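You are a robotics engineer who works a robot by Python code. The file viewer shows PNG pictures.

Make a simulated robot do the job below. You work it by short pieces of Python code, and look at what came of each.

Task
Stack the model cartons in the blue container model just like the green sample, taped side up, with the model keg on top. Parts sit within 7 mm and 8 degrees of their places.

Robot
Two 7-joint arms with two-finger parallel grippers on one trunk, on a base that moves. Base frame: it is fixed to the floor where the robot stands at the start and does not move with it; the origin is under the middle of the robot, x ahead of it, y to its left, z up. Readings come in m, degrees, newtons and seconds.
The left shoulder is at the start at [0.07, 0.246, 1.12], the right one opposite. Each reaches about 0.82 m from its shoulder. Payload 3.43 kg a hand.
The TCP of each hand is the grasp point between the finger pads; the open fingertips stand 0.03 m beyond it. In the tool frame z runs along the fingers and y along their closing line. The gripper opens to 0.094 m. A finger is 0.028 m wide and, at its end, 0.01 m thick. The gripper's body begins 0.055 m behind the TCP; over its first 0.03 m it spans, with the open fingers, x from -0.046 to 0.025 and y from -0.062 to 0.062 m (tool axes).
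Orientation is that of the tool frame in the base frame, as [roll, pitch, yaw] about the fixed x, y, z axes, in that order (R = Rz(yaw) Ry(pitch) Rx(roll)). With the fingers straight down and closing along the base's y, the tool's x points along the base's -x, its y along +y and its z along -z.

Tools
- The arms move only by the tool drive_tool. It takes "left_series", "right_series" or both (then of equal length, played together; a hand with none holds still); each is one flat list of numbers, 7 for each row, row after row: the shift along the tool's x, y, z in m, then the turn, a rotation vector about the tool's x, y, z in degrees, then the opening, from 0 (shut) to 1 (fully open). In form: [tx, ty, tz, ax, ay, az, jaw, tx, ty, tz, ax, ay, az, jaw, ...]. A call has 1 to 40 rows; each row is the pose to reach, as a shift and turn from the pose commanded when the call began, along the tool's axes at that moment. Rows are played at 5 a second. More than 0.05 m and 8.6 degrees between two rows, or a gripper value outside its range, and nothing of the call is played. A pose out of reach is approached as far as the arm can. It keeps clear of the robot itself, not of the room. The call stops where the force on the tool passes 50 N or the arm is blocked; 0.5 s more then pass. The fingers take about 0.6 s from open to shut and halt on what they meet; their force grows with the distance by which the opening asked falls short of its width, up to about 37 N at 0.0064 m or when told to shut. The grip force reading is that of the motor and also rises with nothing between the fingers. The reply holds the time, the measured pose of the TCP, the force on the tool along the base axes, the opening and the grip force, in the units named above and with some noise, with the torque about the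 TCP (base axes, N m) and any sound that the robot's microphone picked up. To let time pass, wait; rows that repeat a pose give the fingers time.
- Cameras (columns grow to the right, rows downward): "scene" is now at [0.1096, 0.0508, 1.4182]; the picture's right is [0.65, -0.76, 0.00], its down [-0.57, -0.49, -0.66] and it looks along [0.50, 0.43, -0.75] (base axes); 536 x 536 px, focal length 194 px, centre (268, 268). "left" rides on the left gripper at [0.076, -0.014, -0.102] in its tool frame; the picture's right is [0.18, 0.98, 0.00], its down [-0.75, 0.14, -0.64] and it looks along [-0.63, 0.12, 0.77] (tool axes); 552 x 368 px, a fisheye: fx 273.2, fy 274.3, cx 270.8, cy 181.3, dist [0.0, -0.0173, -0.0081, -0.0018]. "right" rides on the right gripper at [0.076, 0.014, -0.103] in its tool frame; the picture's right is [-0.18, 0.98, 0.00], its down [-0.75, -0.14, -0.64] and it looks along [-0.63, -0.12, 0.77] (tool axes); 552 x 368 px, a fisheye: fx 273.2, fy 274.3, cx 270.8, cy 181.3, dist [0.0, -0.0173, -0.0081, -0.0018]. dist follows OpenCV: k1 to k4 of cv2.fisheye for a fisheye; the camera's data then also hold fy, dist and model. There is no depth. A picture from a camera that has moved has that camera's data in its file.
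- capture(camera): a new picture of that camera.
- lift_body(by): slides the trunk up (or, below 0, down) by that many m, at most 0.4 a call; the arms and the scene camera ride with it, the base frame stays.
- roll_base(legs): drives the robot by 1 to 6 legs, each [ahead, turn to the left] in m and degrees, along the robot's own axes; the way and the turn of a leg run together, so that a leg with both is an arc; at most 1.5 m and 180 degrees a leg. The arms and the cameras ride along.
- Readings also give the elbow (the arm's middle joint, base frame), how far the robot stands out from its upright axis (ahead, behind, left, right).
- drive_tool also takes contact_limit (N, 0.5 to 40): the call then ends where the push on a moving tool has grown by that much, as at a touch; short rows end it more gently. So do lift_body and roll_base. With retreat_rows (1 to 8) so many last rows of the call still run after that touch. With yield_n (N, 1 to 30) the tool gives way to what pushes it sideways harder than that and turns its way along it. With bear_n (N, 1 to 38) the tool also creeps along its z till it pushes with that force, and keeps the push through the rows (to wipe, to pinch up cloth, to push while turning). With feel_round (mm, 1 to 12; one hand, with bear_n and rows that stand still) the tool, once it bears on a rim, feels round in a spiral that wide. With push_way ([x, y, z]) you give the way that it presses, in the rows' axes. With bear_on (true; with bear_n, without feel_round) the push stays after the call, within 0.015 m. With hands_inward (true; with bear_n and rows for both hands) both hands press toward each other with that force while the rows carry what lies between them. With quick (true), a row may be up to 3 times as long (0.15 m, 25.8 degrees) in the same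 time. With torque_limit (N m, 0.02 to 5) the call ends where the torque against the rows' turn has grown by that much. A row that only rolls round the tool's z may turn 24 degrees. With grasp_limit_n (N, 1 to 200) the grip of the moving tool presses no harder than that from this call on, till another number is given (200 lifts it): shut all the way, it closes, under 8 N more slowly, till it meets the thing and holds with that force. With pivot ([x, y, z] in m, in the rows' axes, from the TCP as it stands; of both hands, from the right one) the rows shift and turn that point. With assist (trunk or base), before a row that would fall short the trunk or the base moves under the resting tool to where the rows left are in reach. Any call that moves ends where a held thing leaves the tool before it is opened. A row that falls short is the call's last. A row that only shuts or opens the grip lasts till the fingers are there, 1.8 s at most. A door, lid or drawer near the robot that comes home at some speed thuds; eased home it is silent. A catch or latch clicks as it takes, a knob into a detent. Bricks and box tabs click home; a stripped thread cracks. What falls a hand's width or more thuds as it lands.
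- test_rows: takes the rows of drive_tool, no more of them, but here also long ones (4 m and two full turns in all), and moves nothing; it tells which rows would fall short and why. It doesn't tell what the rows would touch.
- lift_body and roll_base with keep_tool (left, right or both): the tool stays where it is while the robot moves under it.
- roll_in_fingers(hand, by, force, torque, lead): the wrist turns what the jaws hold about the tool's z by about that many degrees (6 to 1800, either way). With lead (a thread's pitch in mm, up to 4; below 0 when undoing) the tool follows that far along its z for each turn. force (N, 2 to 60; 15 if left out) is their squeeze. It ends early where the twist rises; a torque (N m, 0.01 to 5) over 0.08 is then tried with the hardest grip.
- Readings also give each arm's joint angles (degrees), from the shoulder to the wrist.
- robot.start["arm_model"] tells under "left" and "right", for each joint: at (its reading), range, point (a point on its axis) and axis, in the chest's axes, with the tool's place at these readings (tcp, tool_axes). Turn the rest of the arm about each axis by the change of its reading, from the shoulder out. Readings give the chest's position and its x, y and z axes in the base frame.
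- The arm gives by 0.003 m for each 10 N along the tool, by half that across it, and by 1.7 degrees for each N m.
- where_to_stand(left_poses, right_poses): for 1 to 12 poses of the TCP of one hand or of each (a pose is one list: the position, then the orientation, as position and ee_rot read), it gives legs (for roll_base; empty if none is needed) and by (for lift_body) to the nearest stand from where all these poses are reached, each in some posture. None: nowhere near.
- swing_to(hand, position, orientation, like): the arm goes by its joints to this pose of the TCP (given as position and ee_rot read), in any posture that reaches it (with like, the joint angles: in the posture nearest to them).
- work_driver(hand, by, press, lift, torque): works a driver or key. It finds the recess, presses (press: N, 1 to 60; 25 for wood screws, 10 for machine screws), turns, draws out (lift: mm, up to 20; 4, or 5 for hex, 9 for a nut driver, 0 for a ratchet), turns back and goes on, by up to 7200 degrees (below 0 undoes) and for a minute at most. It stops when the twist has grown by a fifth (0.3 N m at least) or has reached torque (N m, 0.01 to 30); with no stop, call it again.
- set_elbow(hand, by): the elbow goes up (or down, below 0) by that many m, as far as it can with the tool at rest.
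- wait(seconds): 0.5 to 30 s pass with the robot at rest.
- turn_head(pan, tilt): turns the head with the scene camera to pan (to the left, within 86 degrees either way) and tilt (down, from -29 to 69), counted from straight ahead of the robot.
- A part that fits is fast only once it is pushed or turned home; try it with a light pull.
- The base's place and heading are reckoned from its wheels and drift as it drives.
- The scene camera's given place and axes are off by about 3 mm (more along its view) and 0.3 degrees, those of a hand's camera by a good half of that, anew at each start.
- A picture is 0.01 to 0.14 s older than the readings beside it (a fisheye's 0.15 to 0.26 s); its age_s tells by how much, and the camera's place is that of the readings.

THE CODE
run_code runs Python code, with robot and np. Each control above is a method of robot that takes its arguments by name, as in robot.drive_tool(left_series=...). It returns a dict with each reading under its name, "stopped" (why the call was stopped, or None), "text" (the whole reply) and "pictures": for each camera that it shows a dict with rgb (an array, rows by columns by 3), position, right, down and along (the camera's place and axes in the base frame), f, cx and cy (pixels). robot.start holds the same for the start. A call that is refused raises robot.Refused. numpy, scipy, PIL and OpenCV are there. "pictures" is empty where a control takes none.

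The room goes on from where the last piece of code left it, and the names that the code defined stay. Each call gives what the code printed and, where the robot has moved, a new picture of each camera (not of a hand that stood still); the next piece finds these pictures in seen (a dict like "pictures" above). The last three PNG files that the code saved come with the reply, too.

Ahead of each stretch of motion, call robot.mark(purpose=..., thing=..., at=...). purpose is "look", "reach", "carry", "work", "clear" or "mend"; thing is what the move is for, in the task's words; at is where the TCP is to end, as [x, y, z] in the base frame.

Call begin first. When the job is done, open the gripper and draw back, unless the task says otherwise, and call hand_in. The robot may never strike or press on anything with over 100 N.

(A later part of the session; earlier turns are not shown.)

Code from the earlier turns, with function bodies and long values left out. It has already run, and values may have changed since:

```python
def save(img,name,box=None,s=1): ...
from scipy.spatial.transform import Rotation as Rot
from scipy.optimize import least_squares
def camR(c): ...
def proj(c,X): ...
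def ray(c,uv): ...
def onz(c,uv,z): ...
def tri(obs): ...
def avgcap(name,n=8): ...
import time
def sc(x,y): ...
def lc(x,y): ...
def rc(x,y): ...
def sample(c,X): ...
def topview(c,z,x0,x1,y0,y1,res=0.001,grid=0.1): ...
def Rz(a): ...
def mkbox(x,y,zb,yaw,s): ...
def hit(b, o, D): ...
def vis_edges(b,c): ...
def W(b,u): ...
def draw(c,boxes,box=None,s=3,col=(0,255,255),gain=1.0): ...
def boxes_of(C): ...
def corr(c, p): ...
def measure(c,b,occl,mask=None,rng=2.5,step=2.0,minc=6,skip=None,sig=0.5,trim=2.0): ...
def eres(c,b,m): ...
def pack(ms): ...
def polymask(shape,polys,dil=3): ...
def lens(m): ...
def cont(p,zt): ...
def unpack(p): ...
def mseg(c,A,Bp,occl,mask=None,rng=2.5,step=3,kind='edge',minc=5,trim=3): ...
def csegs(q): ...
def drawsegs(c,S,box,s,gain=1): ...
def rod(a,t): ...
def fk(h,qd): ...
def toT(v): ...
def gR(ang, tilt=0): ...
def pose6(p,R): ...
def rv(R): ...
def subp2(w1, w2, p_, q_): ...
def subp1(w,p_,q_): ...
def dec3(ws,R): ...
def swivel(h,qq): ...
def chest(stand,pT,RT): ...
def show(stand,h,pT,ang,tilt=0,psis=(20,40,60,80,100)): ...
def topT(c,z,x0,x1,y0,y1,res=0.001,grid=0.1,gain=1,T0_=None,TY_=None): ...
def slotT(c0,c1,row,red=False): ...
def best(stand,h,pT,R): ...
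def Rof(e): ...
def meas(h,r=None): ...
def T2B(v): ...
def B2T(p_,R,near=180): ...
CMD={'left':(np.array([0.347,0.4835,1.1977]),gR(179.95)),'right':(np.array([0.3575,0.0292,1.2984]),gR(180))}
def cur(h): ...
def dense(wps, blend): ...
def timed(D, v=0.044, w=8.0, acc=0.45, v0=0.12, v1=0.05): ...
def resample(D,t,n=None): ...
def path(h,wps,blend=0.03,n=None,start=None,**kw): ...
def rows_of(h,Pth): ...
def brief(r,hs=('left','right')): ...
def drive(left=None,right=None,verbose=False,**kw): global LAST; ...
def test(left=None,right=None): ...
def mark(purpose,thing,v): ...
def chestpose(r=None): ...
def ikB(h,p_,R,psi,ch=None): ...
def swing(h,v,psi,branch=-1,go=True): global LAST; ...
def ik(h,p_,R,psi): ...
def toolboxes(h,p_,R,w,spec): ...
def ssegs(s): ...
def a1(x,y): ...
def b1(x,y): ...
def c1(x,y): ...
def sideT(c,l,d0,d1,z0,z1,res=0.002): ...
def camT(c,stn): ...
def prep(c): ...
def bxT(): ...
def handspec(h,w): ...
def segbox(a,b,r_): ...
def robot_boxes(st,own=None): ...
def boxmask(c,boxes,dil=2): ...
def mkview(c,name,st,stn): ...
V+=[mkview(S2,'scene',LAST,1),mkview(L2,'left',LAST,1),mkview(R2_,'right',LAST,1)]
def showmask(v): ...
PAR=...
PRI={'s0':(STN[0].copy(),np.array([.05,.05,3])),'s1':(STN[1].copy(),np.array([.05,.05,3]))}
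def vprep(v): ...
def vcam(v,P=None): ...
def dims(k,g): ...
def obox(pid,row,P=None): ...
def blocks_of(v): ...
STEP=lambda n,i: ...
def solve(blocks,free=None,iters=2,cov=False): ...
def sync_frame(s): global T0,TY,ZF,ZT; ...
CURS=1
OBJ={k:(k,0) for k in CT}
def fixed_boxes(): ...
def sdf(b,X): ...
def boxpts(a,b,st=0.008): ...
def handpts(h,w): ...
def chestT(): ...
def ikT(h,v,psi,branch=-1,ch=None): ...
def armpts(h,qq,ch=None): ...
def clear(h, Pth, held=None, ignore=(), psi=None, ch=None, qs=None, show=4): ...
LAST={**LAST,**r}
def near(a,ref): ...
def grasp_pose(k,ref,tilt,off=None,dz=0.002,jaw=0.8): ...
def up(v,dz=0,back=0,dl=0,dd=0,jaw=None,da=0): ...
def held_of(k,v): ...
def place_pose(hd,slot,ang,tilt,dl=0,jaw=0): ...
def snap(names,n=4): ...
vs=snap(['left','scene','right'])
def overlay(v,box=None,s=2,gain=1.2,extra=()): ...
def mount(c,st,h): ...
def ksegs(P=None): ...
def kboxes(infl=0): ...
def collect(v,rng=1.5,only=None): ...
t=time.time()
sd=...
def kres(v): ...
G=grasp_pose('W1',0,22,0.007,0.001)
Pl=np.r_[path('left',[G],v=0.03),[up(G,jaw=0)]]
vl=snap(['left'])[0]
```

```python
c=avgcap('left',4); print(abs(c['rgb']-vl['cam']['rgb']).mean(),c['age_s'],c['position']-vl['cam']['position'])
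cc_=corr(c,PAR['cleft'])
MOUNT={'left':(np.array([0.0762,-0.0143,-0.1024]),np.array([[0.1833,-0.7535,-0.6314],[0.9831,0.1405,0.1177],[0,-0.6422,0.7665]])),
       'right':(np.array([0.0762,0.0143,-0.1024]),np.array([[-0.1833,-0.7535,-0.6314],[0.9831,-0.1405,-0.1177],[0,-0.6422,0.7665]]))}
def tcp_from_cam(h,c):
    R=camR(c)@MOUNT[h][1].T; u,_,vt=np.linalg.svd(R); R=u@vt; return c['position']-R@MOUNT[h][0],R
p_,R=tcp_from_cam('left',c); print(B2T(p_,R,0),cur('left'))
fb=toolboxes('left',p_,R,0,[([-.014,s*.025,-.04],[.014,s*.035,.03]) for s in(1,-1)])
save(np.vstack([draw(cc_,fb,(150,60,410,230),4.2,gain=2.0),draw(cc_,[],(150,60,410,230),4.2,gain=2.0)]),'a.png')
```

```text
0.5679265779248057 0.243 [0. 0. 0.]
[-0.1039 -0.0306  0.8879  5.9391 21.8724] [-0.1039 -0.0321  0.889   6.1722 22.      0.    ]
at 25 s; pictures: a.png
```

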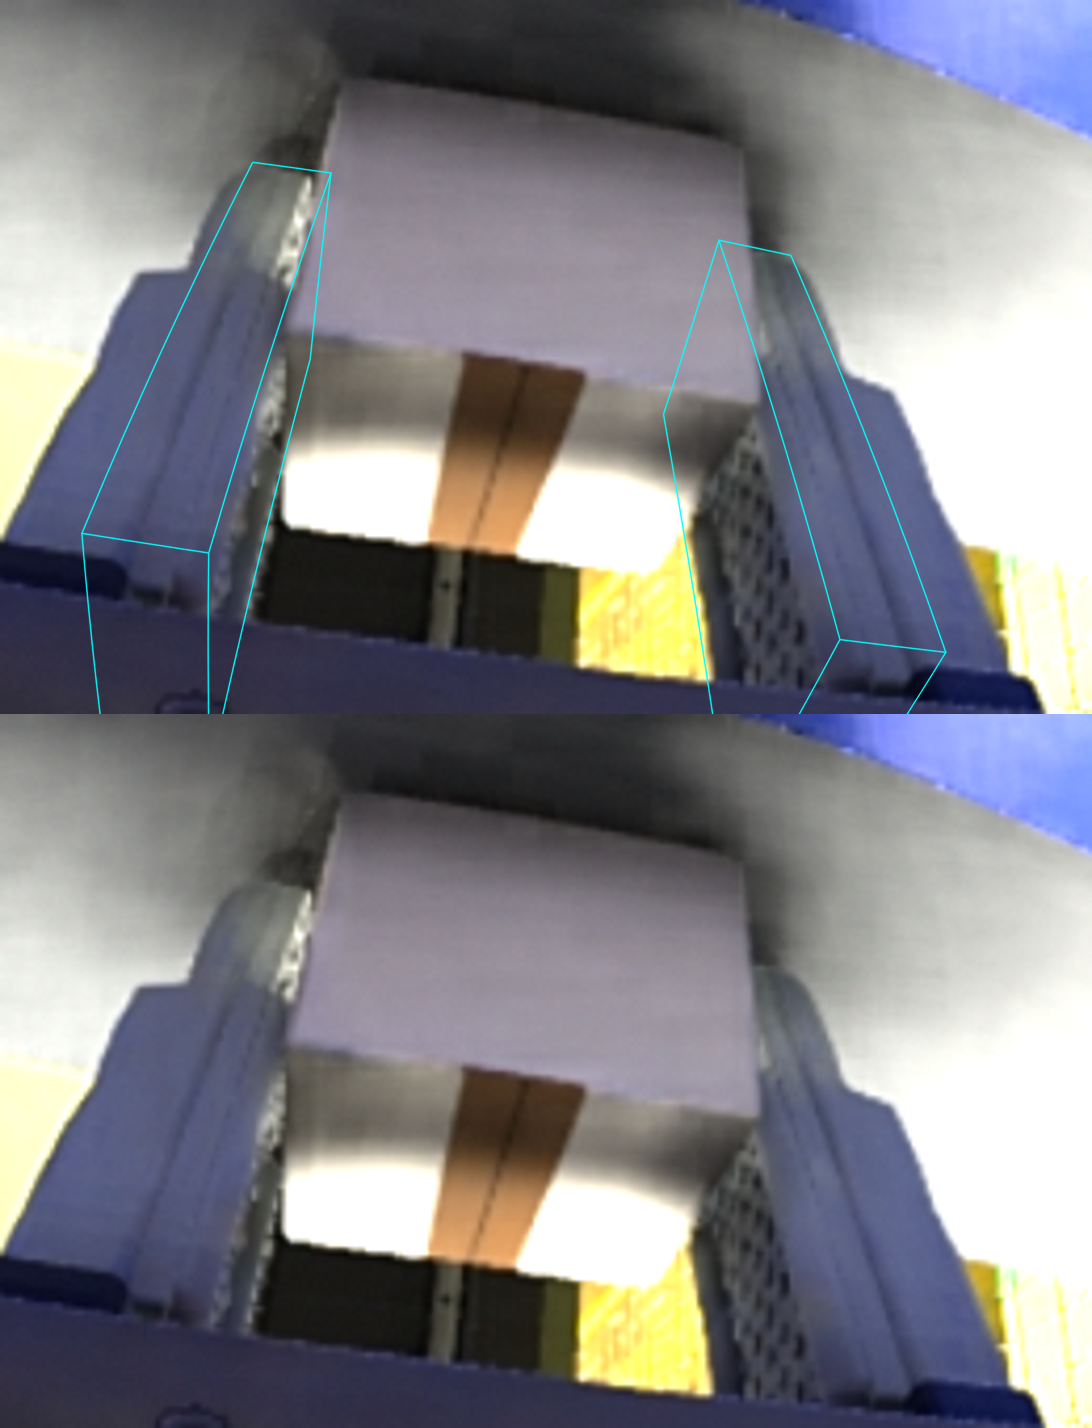

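```python
def handspec(h,w):
    sy=-1 if h=='left' else 1; o=[]
    for s in(1,-1):
        o+=[([-.013,s*w/2,.013],[.013,s*(w/2+.011),.03]),([-.014,s*(w/2-.0015),-.04],[.014,s*(w/2+.018),.014]),([-.016,s*(w/2-.002),-.062],[.016,s*(w/2+.017),-.036])]
    o+=[([-.023,-.052,-.066],[.023,.052,-.051]),([-.026,-.049,-.1],[.026,.049,-.062]),([-.046,-.02,-.1],[-.02,.02,-.055]),
        ([-.036,-.036,-.16],[.036,.036,-.1]),([.066,sy*.014-.017,-.13],[.104,sy*.014+.017,-.092]),([.03,sy*.01-.01,-.12],[.07,sy*.01+.01,-.1])]
    return o
_HP={}
def sizes(k): return np.array(dims(k,PAR['g']))
def toolcam(h,c):
    # the hand's camera, corrected, in the tool frame
    c2=dict(c); c2['position']=MOUNT[h][0]; c2['right'],c2['down'],c2['along']=MOUNT[h][1].T
    return corr(c2,PAR['c'+h])
BODYM={}
def fit_held(h,c,hd,show=None):
    prep(c); tc=toolcam(h,c); k=hd[0]
    if h not in BODYM: BODYM[h]=boxmask(tc,toolboxes(h,np.zeros(3),np.eye(3),0,handspec(h,.05)[6:8]),1)
    mk=lambda x:dict(c=hd[1]+x[:3],R=Rot.from_rotvec(x[3:]).as_matrix()@hd[2],s=sizes(k))
    x=np.zeros(6)
    for rg in(6,4,2.5,2):
        m=pack(measure(tc,mk(x),[],BODYM[h],rng=rg,step=3,minc=2.5,trim=4)); m[3]=np.clip(m[3]*2.5,0.3,1)
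        r=least_squares(lambda x:np.r_[eres(tc,mk(x),m)/0.5,x/[.004,.002,.002,.004,.015,.004]],x,loss='cauchy',f_scale=1.2,x_scale='jac'); x=r.x
    b=mk(x); print(' held',k,'shift mm',np.round(x[:3]*1000,1),'rot deg',np.round(np.degrees(x[3:]),2),'n',len(m[0]),'res',round(float(np.median(abs(r.fun[:-6]))*.5),2))
    if show: save(draw(tc,[b],(130,0,430,230),4,gain=1.6),show)
    return (k,b['c'],b['R'])
def tcpT(h,c,ref):
    p_,R=tcp_from_cam(h,c); return B2T(p_,R,ref)
print(tcpT('left',V[8]['cam'],0))
V.pop()  # the carton has moved in that view
hd0=held_of('W1',G); hd=fit_held('left',c,hd0,'a.png')
Q=place_pose(hd,(6,7,1),90,22); print(Q)
Hv=up(Q,0.014,dl=0.004)
Pl=path('left',[up(G,0.045,jaw=0,da=5),[-0.02,-0.085,0.945,86,22,0],Hv],blend=0.035)
clear('left',Pl[2:],hd); t=test(left=Pl)
```

```text
[-0.0788 -0.029   0.9532  6.3739 22.1358]
 held W1 shift mm [-1.2 -0.1 -1.8] rot deg [ 0.05 -0.06 -0.4 ] n 140 res 0.32
[ 0.0001 -0.1276  0.8989 90.     22.      0.    ]
 clear left: held-wr 6.4@10, held-railb 11.3@10, held-railf 11.4@10, finger-wr 12.0@10, body-wr 13.3@10, held-floor 14.3@10, finger-railf 16.6@10 
test(14 rows): every row is in reach
at 25 s; pictures: scene, a.png
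```

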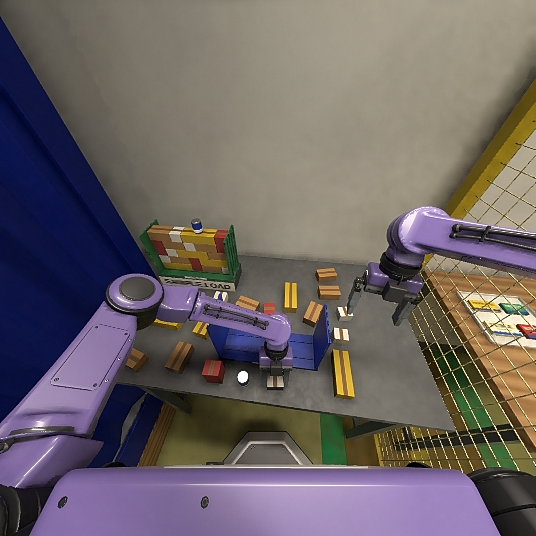

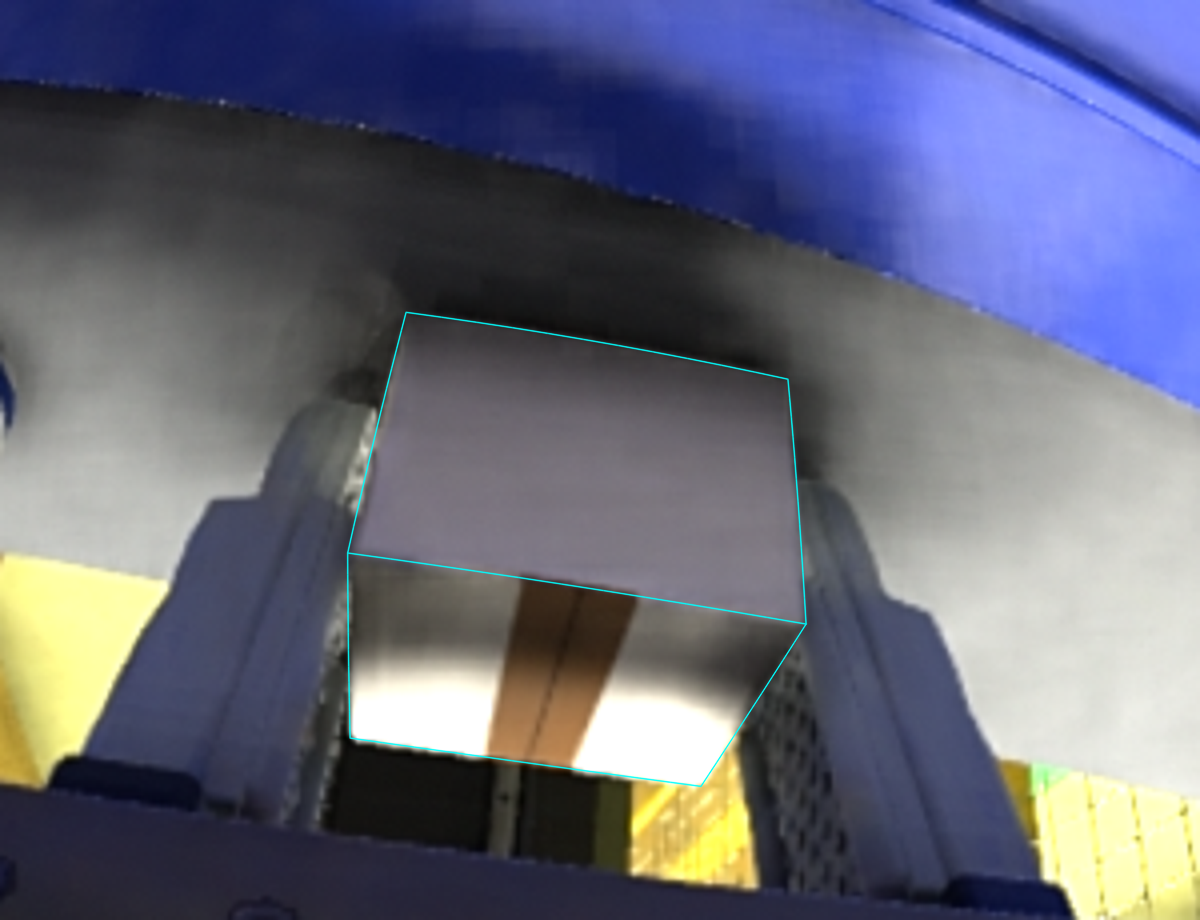

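```python
del OBJ['W1']
mark('carry','white carton',Q)
r=drive(left=Pl)
def hover_views(h,hd,others=('scene',),n=4):
    out=[]
    for nm in (h,)+tuple(others):
        c=prep(avgcap(nm,n)); v=mkview(c,nm,dict(LAST),CURS); v['id']='v%d'%len(V); v['objs']=dict(OBJ); vprep(v); V.append(v); out.append(v)
    return out
def heldT(h,v,hd):
    # the held carton in the table frame, by way of the hand's camera
    c=vcam(v); tc=toolcam(h,v['cam']); R=camR(c)@camR(tc).T
    return dict(c=c['position']+R@(hd[1]-tc['position']),R=R@hd[2],s=sizes(hd[0]))
vs=hover_views('left',hd)
hd=fit_held('left',vs[0]['cam'],hd)
hb=heldT('left',vs[0],hd); print(hb['c'],hb['R'],tcpT('left',vs[0]['cam'],90))
save(overlay(vs[0],(0,0,552,260),2.3,1.5,[hb]),'a.png'); save(overlay(vs[1],(200,290,370,400),7,1.2,[hb]),'b.png')
```

```text
t 28.1 stopped: None {}
  left T [ 0.0005 -0.1238  0.9127 89.7866 21.8005] cmd [ 0.0001 -0.1236  0.9129 90.     22.      0.    ] w 0.0533 gf 17.5 F [-0.1, -0.3, -0.1] 
    q [100.5, -3.4, 52.4, 87.1, -54.0, -37.9, -13.7] psi 55 elbowT [-0.097  0.203  1.284]
 held W1 shift mm [0.1 0.1 0.1] rot deg [ 0.15 -0.02 -0.07] n 144 res 0.26
[ 0.0017 -0.1313  0.8928] [[-0.001  -1.      0.0114]
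 [ 1.     -0.0011 -0.0015]
 [ 0.0015  0.0114  0.9999]] [ 0.0019 -0.124   0.9118 89.6987 21.8409]
at 28 s; pictures: scene, left, a.png, b.png
```

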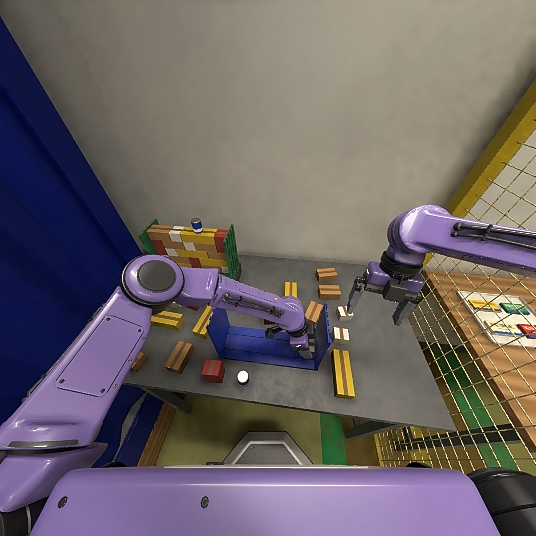

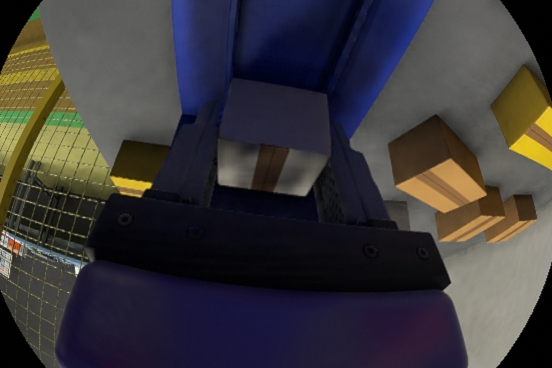

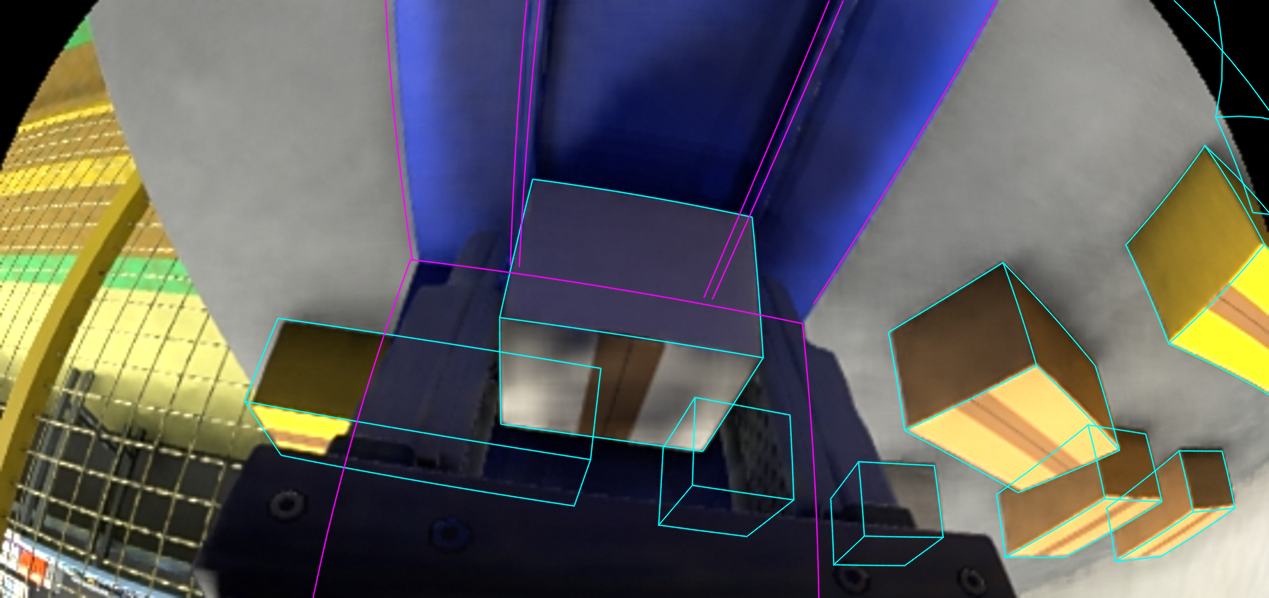

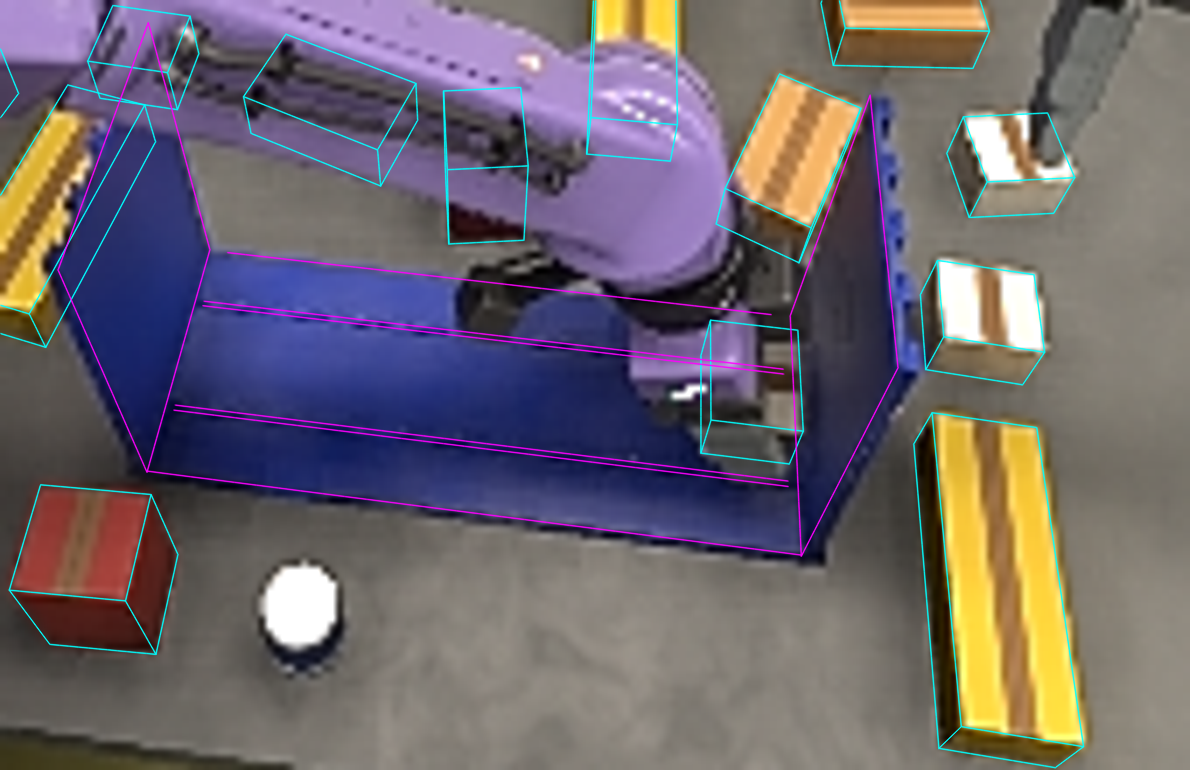

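```python
VS=np.array([.0008]*3+[.0018]*3)
def vprep(v):
    if v['id'] not in PAR: PAR[v['id']]=np.zeros(6)
    PRI[v['id']]=(np.zeros(6),VS if v['name']!='scene' else VS*[1,1,1,.5,.5,.5])
for v in V: vprep(v)
print([v['id'] for v in V])
for v in vs: v['extra']=[hb]
t=time.time()
collect(vs[0],5); collect(vs[1],2)
print(solve(blocks_of(vs[0]),[vs[0]['id']],4)[:2],PAR[vs[0]['id']])
for it in range(2):
    collect(vs[0],2.5); collect(V[8],2)
    n,md,sd=solve([b for v in V for b in blocks_of(v)],iters=2); print(n,md,PAR['g'],PAR['k'],time.time()-t)
for k in ['s1','cscene','cleft','cright']+[v['id'] for v in V[5:]]: print(k,PAR[k],sd.get(k))
print(kres(vs[0]),{k:len(m[0]) for k,m in vs[0]['M'].items()})
hd=fit_held('left',vs[0]['cam'],hd); hb=heldT('left',vs[0],hd); print(hb['c'],hb['R'])
save(overlay(vs[0],(140,0,460,210),4,2.0,[hb]),'a.png')
save(draw(vs[0]['cam'],[],(140,0,460,210),4,gain=3.0),'b.png')
```

```text
['v0', 'v1', 'v2', 'v3', 'v4', 'v5', 'v6', 'v7', 'v8', 'v9', 'v10', 'v11', 'v12']
(442, np.float64(0.20734867558785358)) [-0.001   0.     -0.0014 -0.0002 -0.0031  0.0052]
5500 0.1271378615531219 [0.8474 0.0427 0.0877 0.1329 0.0496 0.0387 0.0786] [0.3181 0.1186 0.8594 1.0637 0.0563 0.1196 0.0032 0.0033] 5.840466499328613
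5498 0.1259828858295152 [0.8474 0.0427 0.0877 0.1329 0.0496 0.0387 0.0786] [0.3181 0.1186 0.8594 1.0637 0.0562 0.1195 0.0033 0.0034] 10.01323413848877
s1 [ 0.4889  0.3682 18.8815] [0.0005 0.0005 0.091 ]
cscene [ 0.0019  0.0007  0.0031 -0.0016  0.001  -0.0024] [0.0009 0.001  0.001  0.0011 0.0013 0.0012]
cleft [ 0.0007  0.0011  0.0019  0.0007 -0.0041 -0.0035] [0.0005 0.0008 0.0007 0.0009 0.0013 0.0012]
cright [ 0.0012  0.0006 -0.0007  0.0017 -0.0028  0.0014] [0.0006 0.0008 0.0009 0.0014 0.0013 0.0014]
v5 [-0.0001 -0.0001  0.0002  0.     -0.0004 -0.0004] [0.0006 0.0006 0.0005 0.0007 0.0007 0.0006]
v6 [-0.0002 -0.0005  0.0006  0.0007 -0.0013  0.0013] [0.0006 0.0006 0.0006 0.0012 0.0012 0.0011]
v7 [ 0.      0.0005 -0.0003  0.0004  0.0005 -0.0007] [0.0007 0.0006 0.0006 0.0013 0.0012 0.0011]
v8 [ 0.0001  0.0011 -0.0007  0.0013  0.0014 -0.0039] [0.0006 0.0005 0.0005 0.0012 0.0012 0.001 ]
v9 [-0.     -0.0001  0.0002  0.0001 -0.      0.0001] [0.0006 0.0006 0.0006 0.0007 0.0007 0.0007]
v10 [ 0.0006 -0.0002 -0.0006  0.0007  0.0003  0.0016] [0.0007 0.0007 0.0006 0.0015 0.0013 0.0012]
v11 [-0.0009 -0.0001 -0.0009  0.0003 -0.0014  0.0036] [0.0005 0.0005 0.0005 0.0011 0.0011 0.0009]
v12 [-0.0001 -0.0001  0.0002  0.0001 -0.0001  0.0002] [0.0006 0.0006 0.0006 0.0007 0.0007 0.0007]
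{'darkfb': (4, -0.36), 'darkbf': (3, -0.41), 'back': (12, 0.08), 'front': (7, 0.01)} {'W3': 17, 'Y1': 33, 'Y2': 59, 'B4': 156, 'B5': 81, 'B6': 54}
 held W1 shift mm [ 0.7 -0.2  0.7] rot deg [ 0.02 -0.04 -0.02] n 144 res 0.2
[ 0.0001 -0.1305  0.8922] [[ 0.0033 -1.      0.0094]
 [ 1.      0.0032 -0.0013]
 [ 0.0012  0.0093  1.    ]]
at 28 s; pictures: a.png, b.png
```

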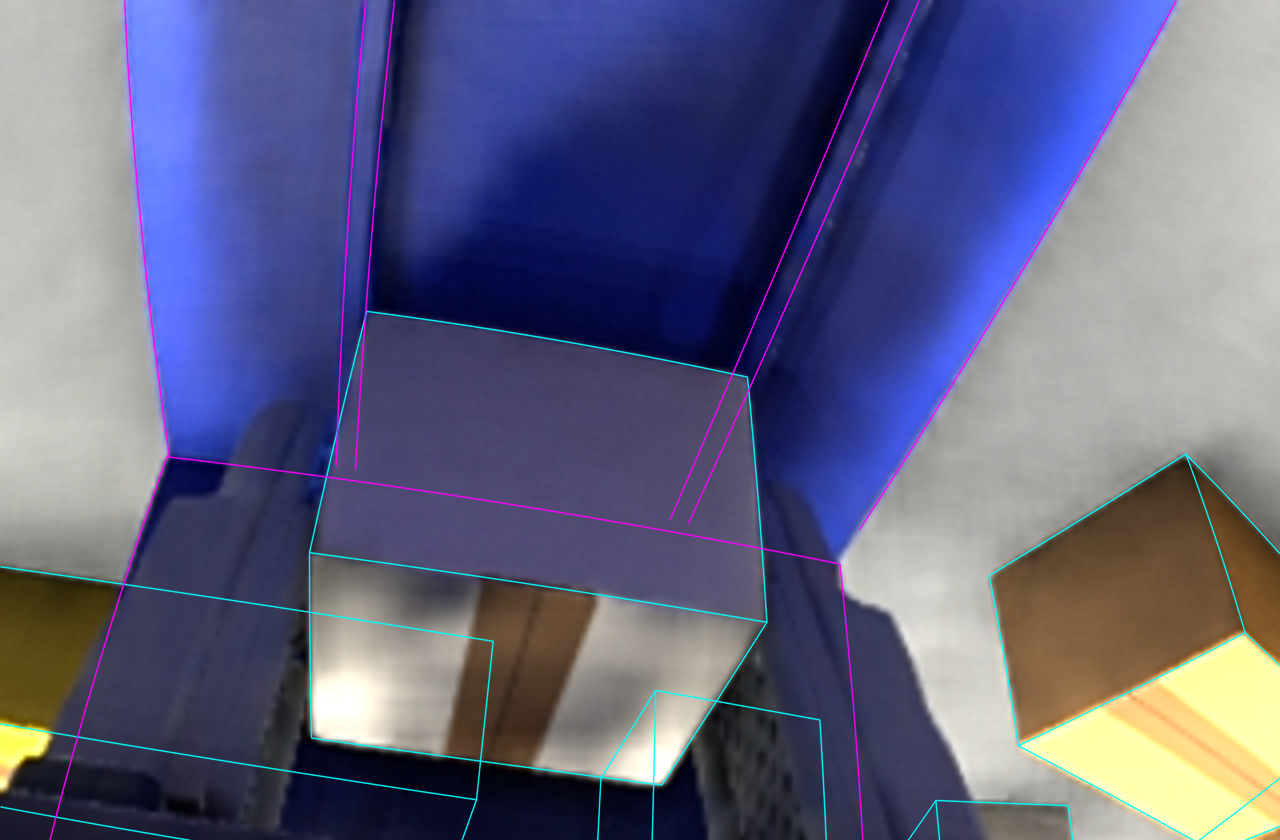

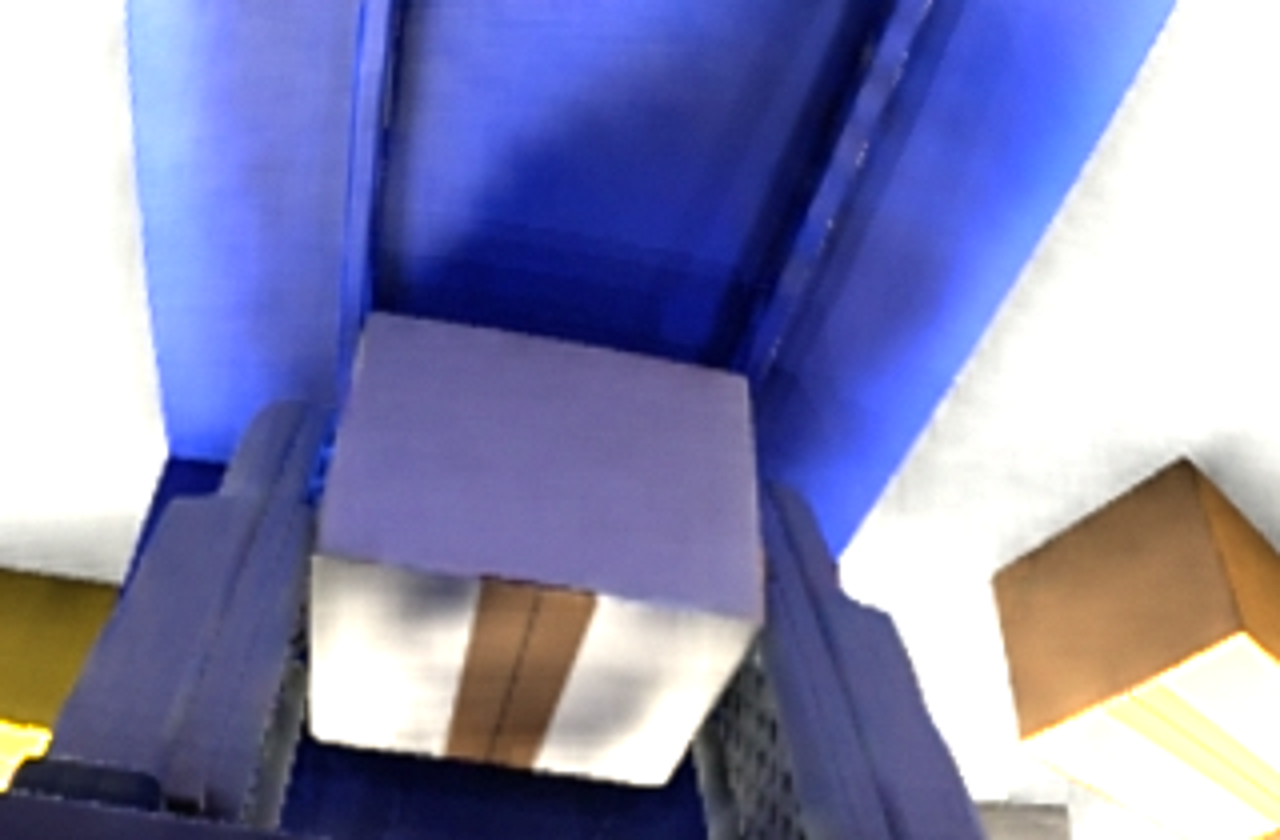

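```python
sync_frame('s1'); ZF=PAR['k'][2]; ZT=PAR['g'][0]; HT=0.0395
def setdown(h,hb,l,zb,d=0.0,press=0.001,limit=7,early=0.6,v=0.008,yaw0=0.0):
    # move the held carton (seen at hb) to its place; sideways correction in the upper part of the way
    c0=cur(h); yaw=np.degrees(np.arctan2(hb['R'][1,0],hb['R'][0,0])); da=near(90+yaw0,yaw)-yaw
    dv=np.array([d,l,zb+hb['s'][2]/2-press])-hb['c']; q1=c0.copy(); q1[:3]+=dv; q1[3]+=da; q1[5]=0
    m=q1.copy(); m[2]=c0[2]+dv[2]*early
    print(' shift mm',np.round(dv*1000,1),'turn',round(da,2))
    Pl=path(h,[m,q1],blend=0.003,v=v,acc=0.6)
    return Pl,q1
Pl,Q=setdown('left',hb,-0.1357,ZF); print(len(Pl))
mark('carry','white carton',Q)
r=drive(left=Pl,contact_limit=7,verbose=True)
```

```text
shift mm [ -0.1  -5.2 -14.5] turn 0.19
4
time_s: 29.2
left_position: [0.5304, 0.2451, 0.9007]
left_ee_rot: [-179.8, 21.9, 109.0]
left_force: [0.2, -0.6, 2.5]
left_ft_torque: [-0.02, -0.08, -0.03]
left_width: 0.0533
left_finger_force: 18.1
left_joint angles: [98.6, -4.8, 51.9, 85.4, -55.6, -36.9, -12.8]
left_elbow: [0.3354, 0.5218, 1.272]
right_position: [0.5605, 0.128, 1.1701]
right_ee_rot: [-179.9, 10.2, 8.8]
right_force: [-0.1, -0.5, -0.5]
right_ft_torque: [-0.03, -0.03, 0.03]
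right_width: 0.094
right_finger_force: 0.2
right_joint angles: [157.8, 54.3, 32.0, 119.6, -18.6, -100.9, -90.2]
right_elbow: [0.4527, -0.1667, 1.41]
left joints allow a turn about the tool's z of: [170.0, -150.0]
trunk travel left (down, up): [-0.83, 0.01]
robot x, y, heading: [0.0992, 0.1911, 25.5]
stands out: [0.503, 0.272, 0.309, 0.552]
chest position: [0.0999, 0.1885, 1.2496]
chest axes: [[0.9014, 0.433, 0.0], [-0.433, 0.9014, 0.0], [0.0, -0.0001, 1.0]]
head pan, tilt: [0.0, 44.9]
t 29.2 stopped: None {}
  left T [-0.0005 -0.13    0.9007 90.0439 21.9002] cmd [-0.0002 -0.129   0.8984 90.1108 22.      0.    ] w 0.0533 gf 18.1 F [0.2, -0.6, 2.5] 
    q [98.6, -4.8, 51.9, 85.4, -55.6, -36.9, -12.8] psi 55 elbowT [-0.096  0.195  1.272]
at 29 s; pictures: scene, left
```

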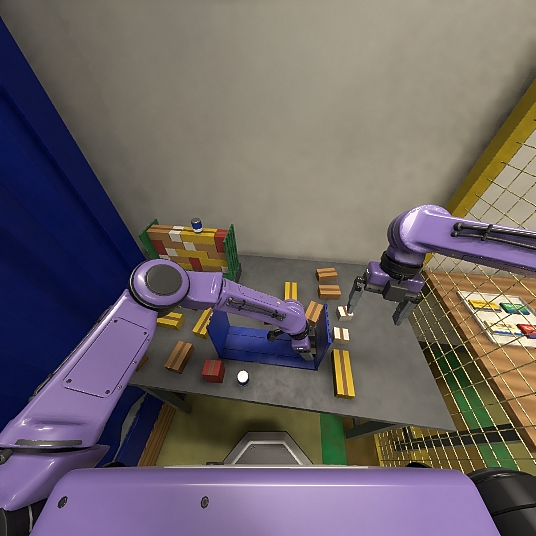

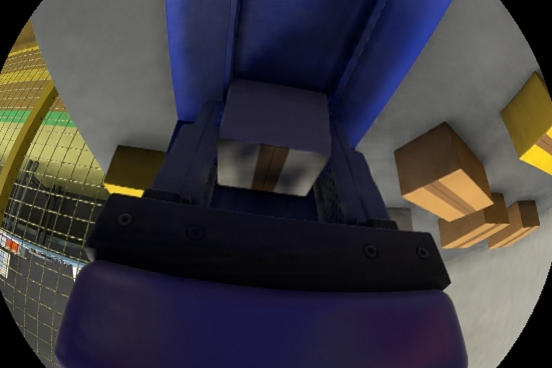

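```python
def locate(h,hd,others=(),n=4,keep=True,show='a.png',gain=2.0):
    vs=hover_views(h,hd,others,n); v=vs[0]
    hd=fit_held(h,v['cam'],hd)
    # start from the commanded pose
    pc,Rc_=CMD[h]; cpos=pc+Rc_@MOUNT[h][0]; Rcam=Rc_@MOUNT[h][1]; R0_=camR(v['cam'])
    dlt=np.r_[R0_.T@(cpos-v['cam']['position']),rv(R0_.T@Rcam)]; PAR[v['id']]=dlt*0.5
    for rg in(5,3,2):
        hb=heldT(h,v,hd); v['extra']=[dict(hb,s=hb['s']+0.002)]; collect(v,rg); n_,md,sd=solve(blocks_of(v),[v['id']],3)
    hb=heldT(h,v,hd); c0=cur(h); pred=c0[:3]+gR(c0[3],c0[4])@hd[1]
    for o in vs[1:]: o['extra']=v['extra']; collect(o,1.5); solve(blocks_of(o),[o['id']],2)
    yaw=np.degrees(np.arctan2(hb['R'][1,0],hb['R'][0,0]))
    print(' seen',np.round(hb['c'],4),'bottom %.4f'%(hb['c'][2]-hb['s'][2]/2),'yaw %.2f'%yaw,'up',np.round(np.degrees(hb['R'][:2,2]),2),'| by command',np.round(pred,4),'| n',n_,'res %.2f'%md,'sd',np.round(sd[v['id']][:3]*1000,1))
    if show: save(overlay(v,(60,0,500,230),2.8,gain,[hb]),show)
    if not keep:
        for o in vs: V.remove(o); del PAR[o['id']]
    return hd,hb,vs
hd,hb,vs=locate('left',hd)
save(draw(vs[0]['cam'],[],(180,20,380,160),6,gain=3.5),'b.png')
```

```text
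held W1 shift mm [-0.  -0.   0.1] rot deg [ 0.02 -0.24  0.08] n 142 res 0.19
 seen [-0.0009 -0.1365  0.8815] bottom 0.8621 yaw 90.14 up [0.5  0.21] | by command [-0.0005 -0.1361  0.8783] | n 415 res 0.14 sd [0.1 0.1 0.1]
at 29 s; pictures: a.png, b.png
```

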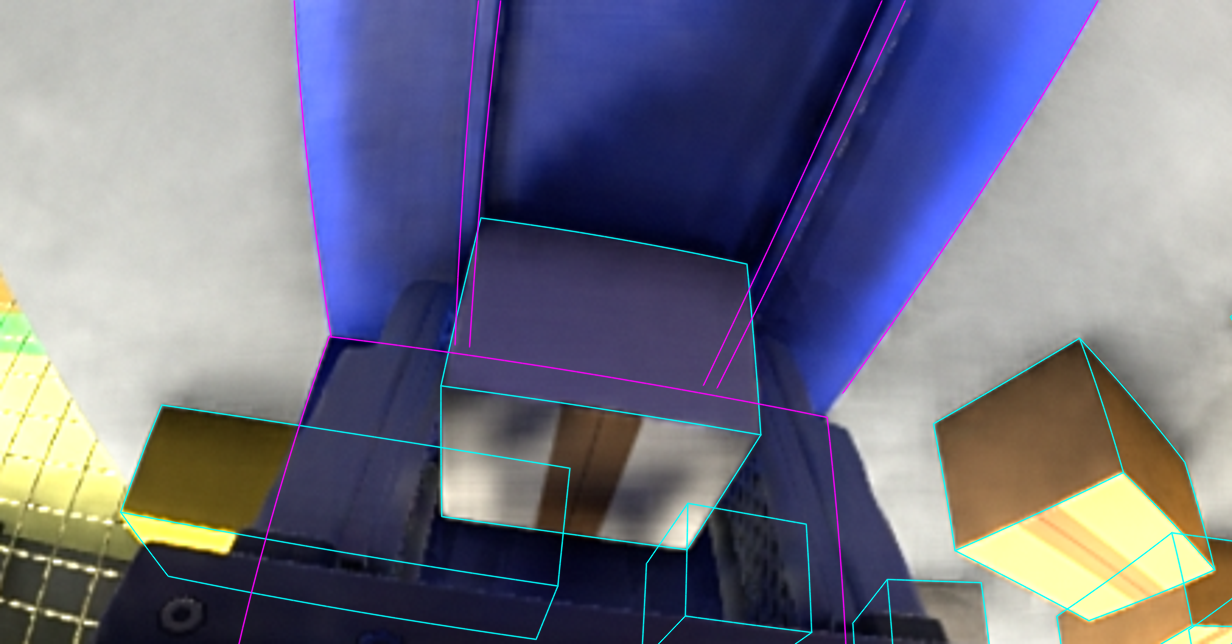

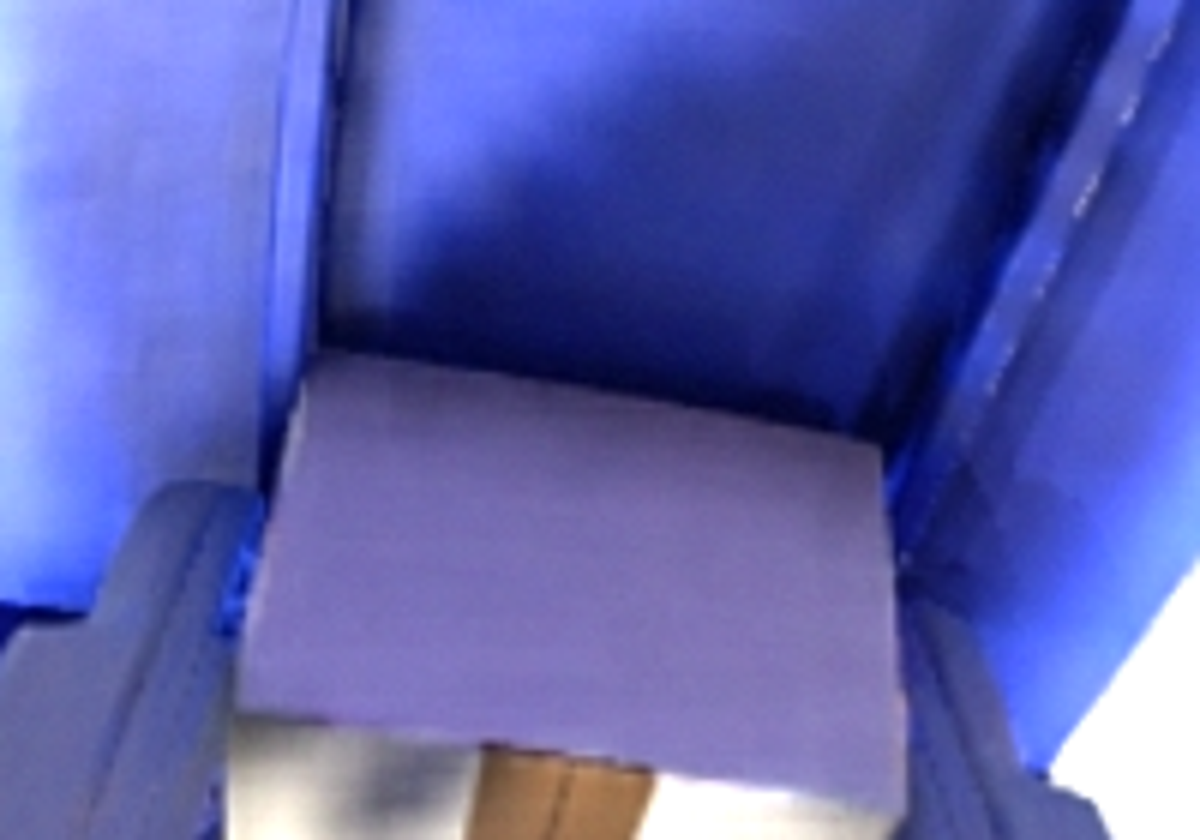

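```python
for o in vs: V.remove(o); del PAR[o['id']]
r=robot.wait(seconds=0.5); LAST={**LAST,**r}; brief(r,['left']); print(r['left_ft_torque'])
hd,hb,vs=locate('left',hd)
save(draw(vs[0]['cam'],[],(180,20,380,160),6,gain=3.5),'b.png')
```

```text
Traceback (most recent call last):
  File "code41", line 2, in <module>
    for o in vs: V.remove(o); del PAR[o['id']]
                 ~~~~~~~~^^^
ValueError: The truth value of an array with more than one element is ambiguous. Use a.any() or a.all()
at 29 s; pictures: none, as the robot has not moved
```

```python
def drop(vs):
    for o in vs:
        V[:]=[x for x in V if x is not o]; PAR.pop(o['id'],None); PRI.pop(o['id'],None)
NV=[100]
def hover_views(h,hd,others=('scene',),n=4):
    out=[]
    for nm in (h,)+tuple(others):
        c=prep(avgcap(nm,n)); v=mkview(c,nm,dict(LAST),CURS); NV[0]+=1; v['id']='v%d'%NV[0]; v['objs']=dict(OBJ); vprep(v); V.append(v); out.append(v)
    return out
old=vs[0]['cam']; drop(vs)
r=robot.wait(seconds=0.5); LAST={**LAST,**r}; brief(r,['left']); print(r['left_ft_torque'])
hd,hb,vs=locate('left',hd)
print(abs(old['rgb']-vs[0]['cam']['rgb']).mean())
save(draw(vs[0]['cam'],[],(180,20,380,160),6,gain=3.5),'b.png')
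```

```text
t 29.7 stopped: None {}
  left T [-0.0007 -0.1298  0.9006 89.8812 21.9001] cmd [-0.0002 -0.129   0.8984 90.1108 22.      0.    ] w 0.0533 gf 17.5 F [2.4, -0.6, 5.9] 
    q [98.8, -4.8, 51.7, 85.7, -56.0, -36.4, -12.6] psi 55 elbowT [-0.093  0.195  1.273]
[0.03, -0.02, 0.0]
 held W1 shift mm [-0.3  0.1  0.3] rot deg [-0.1  -0.17 -0.08] n 140 res 0.19
 seen [-0.0005 -0.1373  0.8786] bottom 0.8593 yaw 90.34 up [0.2  0.51] | by command [-0.0004 -0.1364  0.8782] | n 401 res 0.13 sd [0.1 0.1 0.1]
3.459247745352867
at 30 s; pictures: scene, a.png, b.png
```

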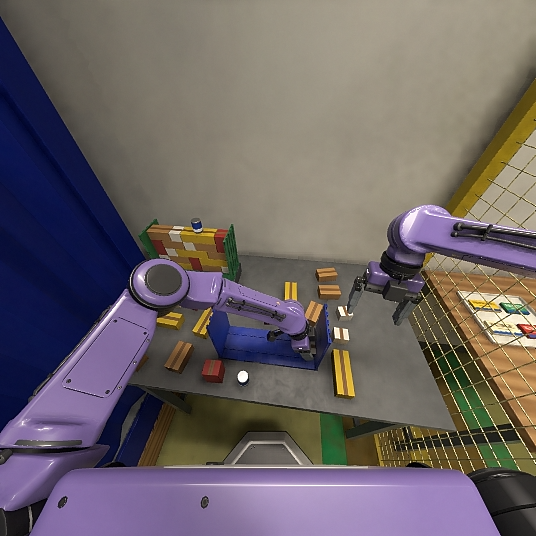

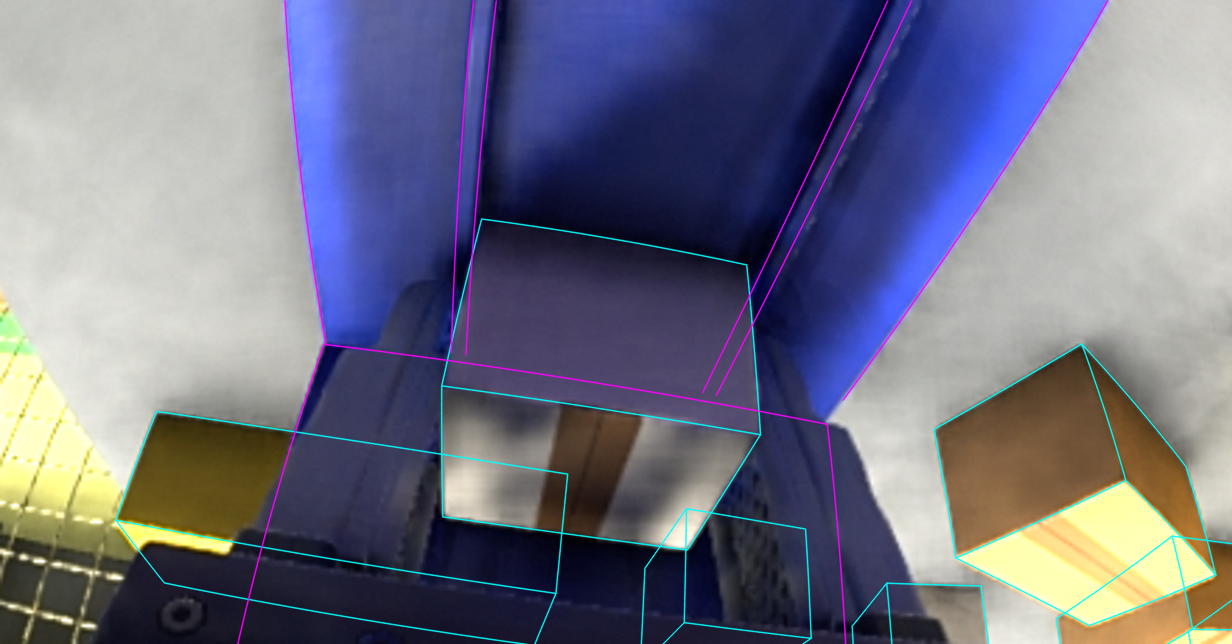

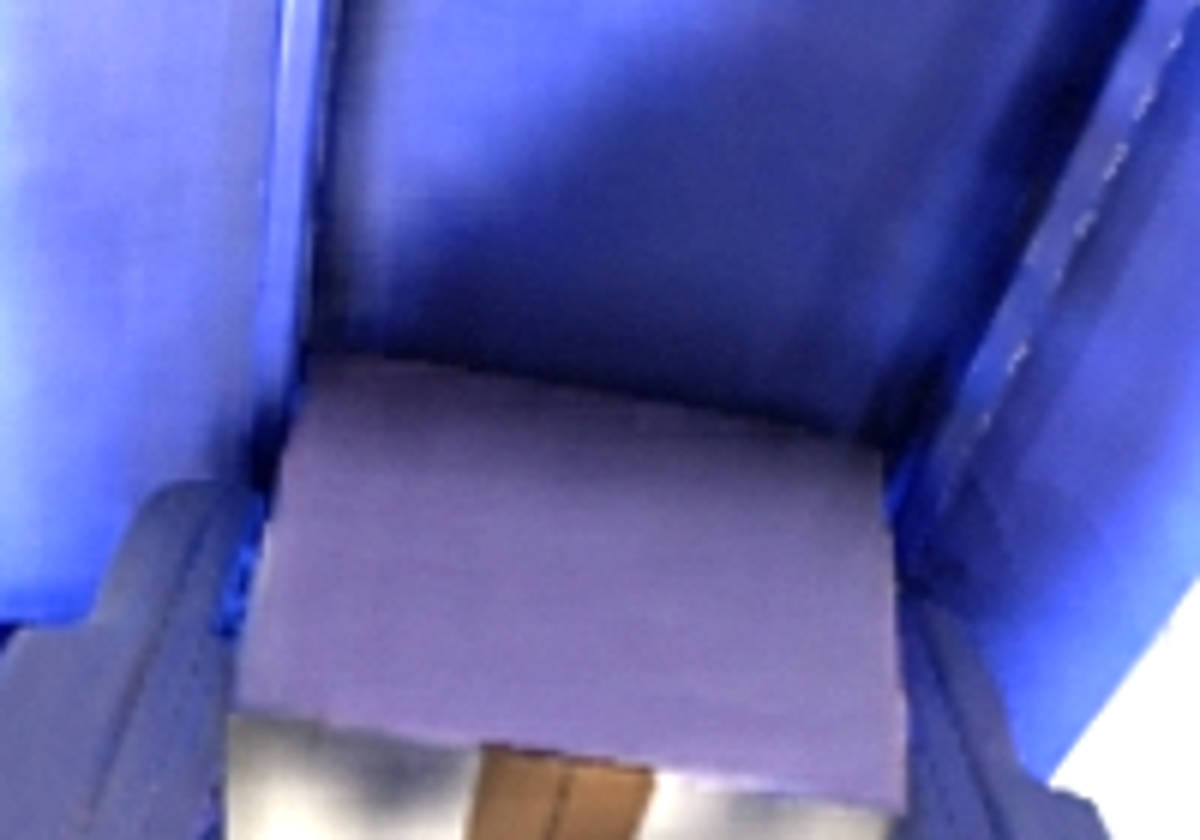

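```python
def path(h,wps,blend=0.03,n=None,start=None,tail=True,**kw):
    s=cur(h) if start is None else start
    D=dense([s]+list(wps),blend); Pth=resample(D,timed(D,**kw),n)
    if tail:  # a soft end, so that the last picture shows the hand at rest
        prev=Pth[-2] if len(Pth)>1 else s; Pth=np.r_[Pth[:-1],[Pth[-1]+0.12*(prev-Pth[-1]),Pth[-1]]]
    return Pth
PLACED={}
def register(k,hb,row):
    pid=k+'p'; yaw=np.degrees(np.arctan2(hb['R'][1,0],hb['R'][0,0])); PAR[pid]=np.array([hb['c'][0],hb['c'][1],near(yaw,90)])
    PRI[pid]=(PAR[pid].copy(),np.array([.001,.001,1.0])); OBJ[k]=(pid,row); PLACED[k]=row
def release(h,k,thing,dz=0.0,back=0.05,dl=0,jaw=0.72):
    c0=cur(h); o=up(c0,jaw=jaw); e=up(o,dz,back=back,dl=dl); Pl=np.r_[[o],path(h,[e],start=o,tail=False,v=0.035,v1=0.4)]
    mark('clear',thing,e); return drive(**{h:Pl})
register('W1',hb,1)
r=release('left','W1','white carton')
G=grasp_pose('B1',180,0); pre=up(G,0.065); print(G)
Pl=path('left',[[0,0.0,1.14,105,10,0.75],[-0.07,0.29,1.14,168,0,0.8],pre],blend=0.11)
clear('left',Pl); print([np.round(ikT('left',x,55)) for x in(Pl[len(Pl)//2],pre,G)]); t=test(left=Pl)
```

```text
t 31.8 stopped: None {}
  left T [-0.0016 -0.1104  0.9452 90.1185 21.9   ] cmd [-0.0003 -0.1102  0.9447 90.1108 22.      0.72  ] w 0.0677 gf 0.0 F [0.9, 0.4, -0.4] 
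    q [105.6, 0.4, 53.6, 92.8, -52.6, -38.9, -12.5] psi 54 elbowT [-0.102  0.22   1.308]
[ -0.0781   0.296    0.8889 172.5921   0.       0.8   ]
 clear left: finger-B1 39.8@18, finger-wl 40.1@10, body-wr 40.3@0, finger-wr 40.9@0, finger-W1 49.2@0, finger-R1 57.1@18, arm-curtain 80.4@18 
[array([148.,  45.,  42., 125., -36., -79.,  36.]), array([138.,  57.,  15., 126., -71., -60.,  54.]), array([120.,  57.,  23., 121., -82., -54.,  57.])]
test(19 rows): every row is in reach
at 32 s; pictures: scene, left
```

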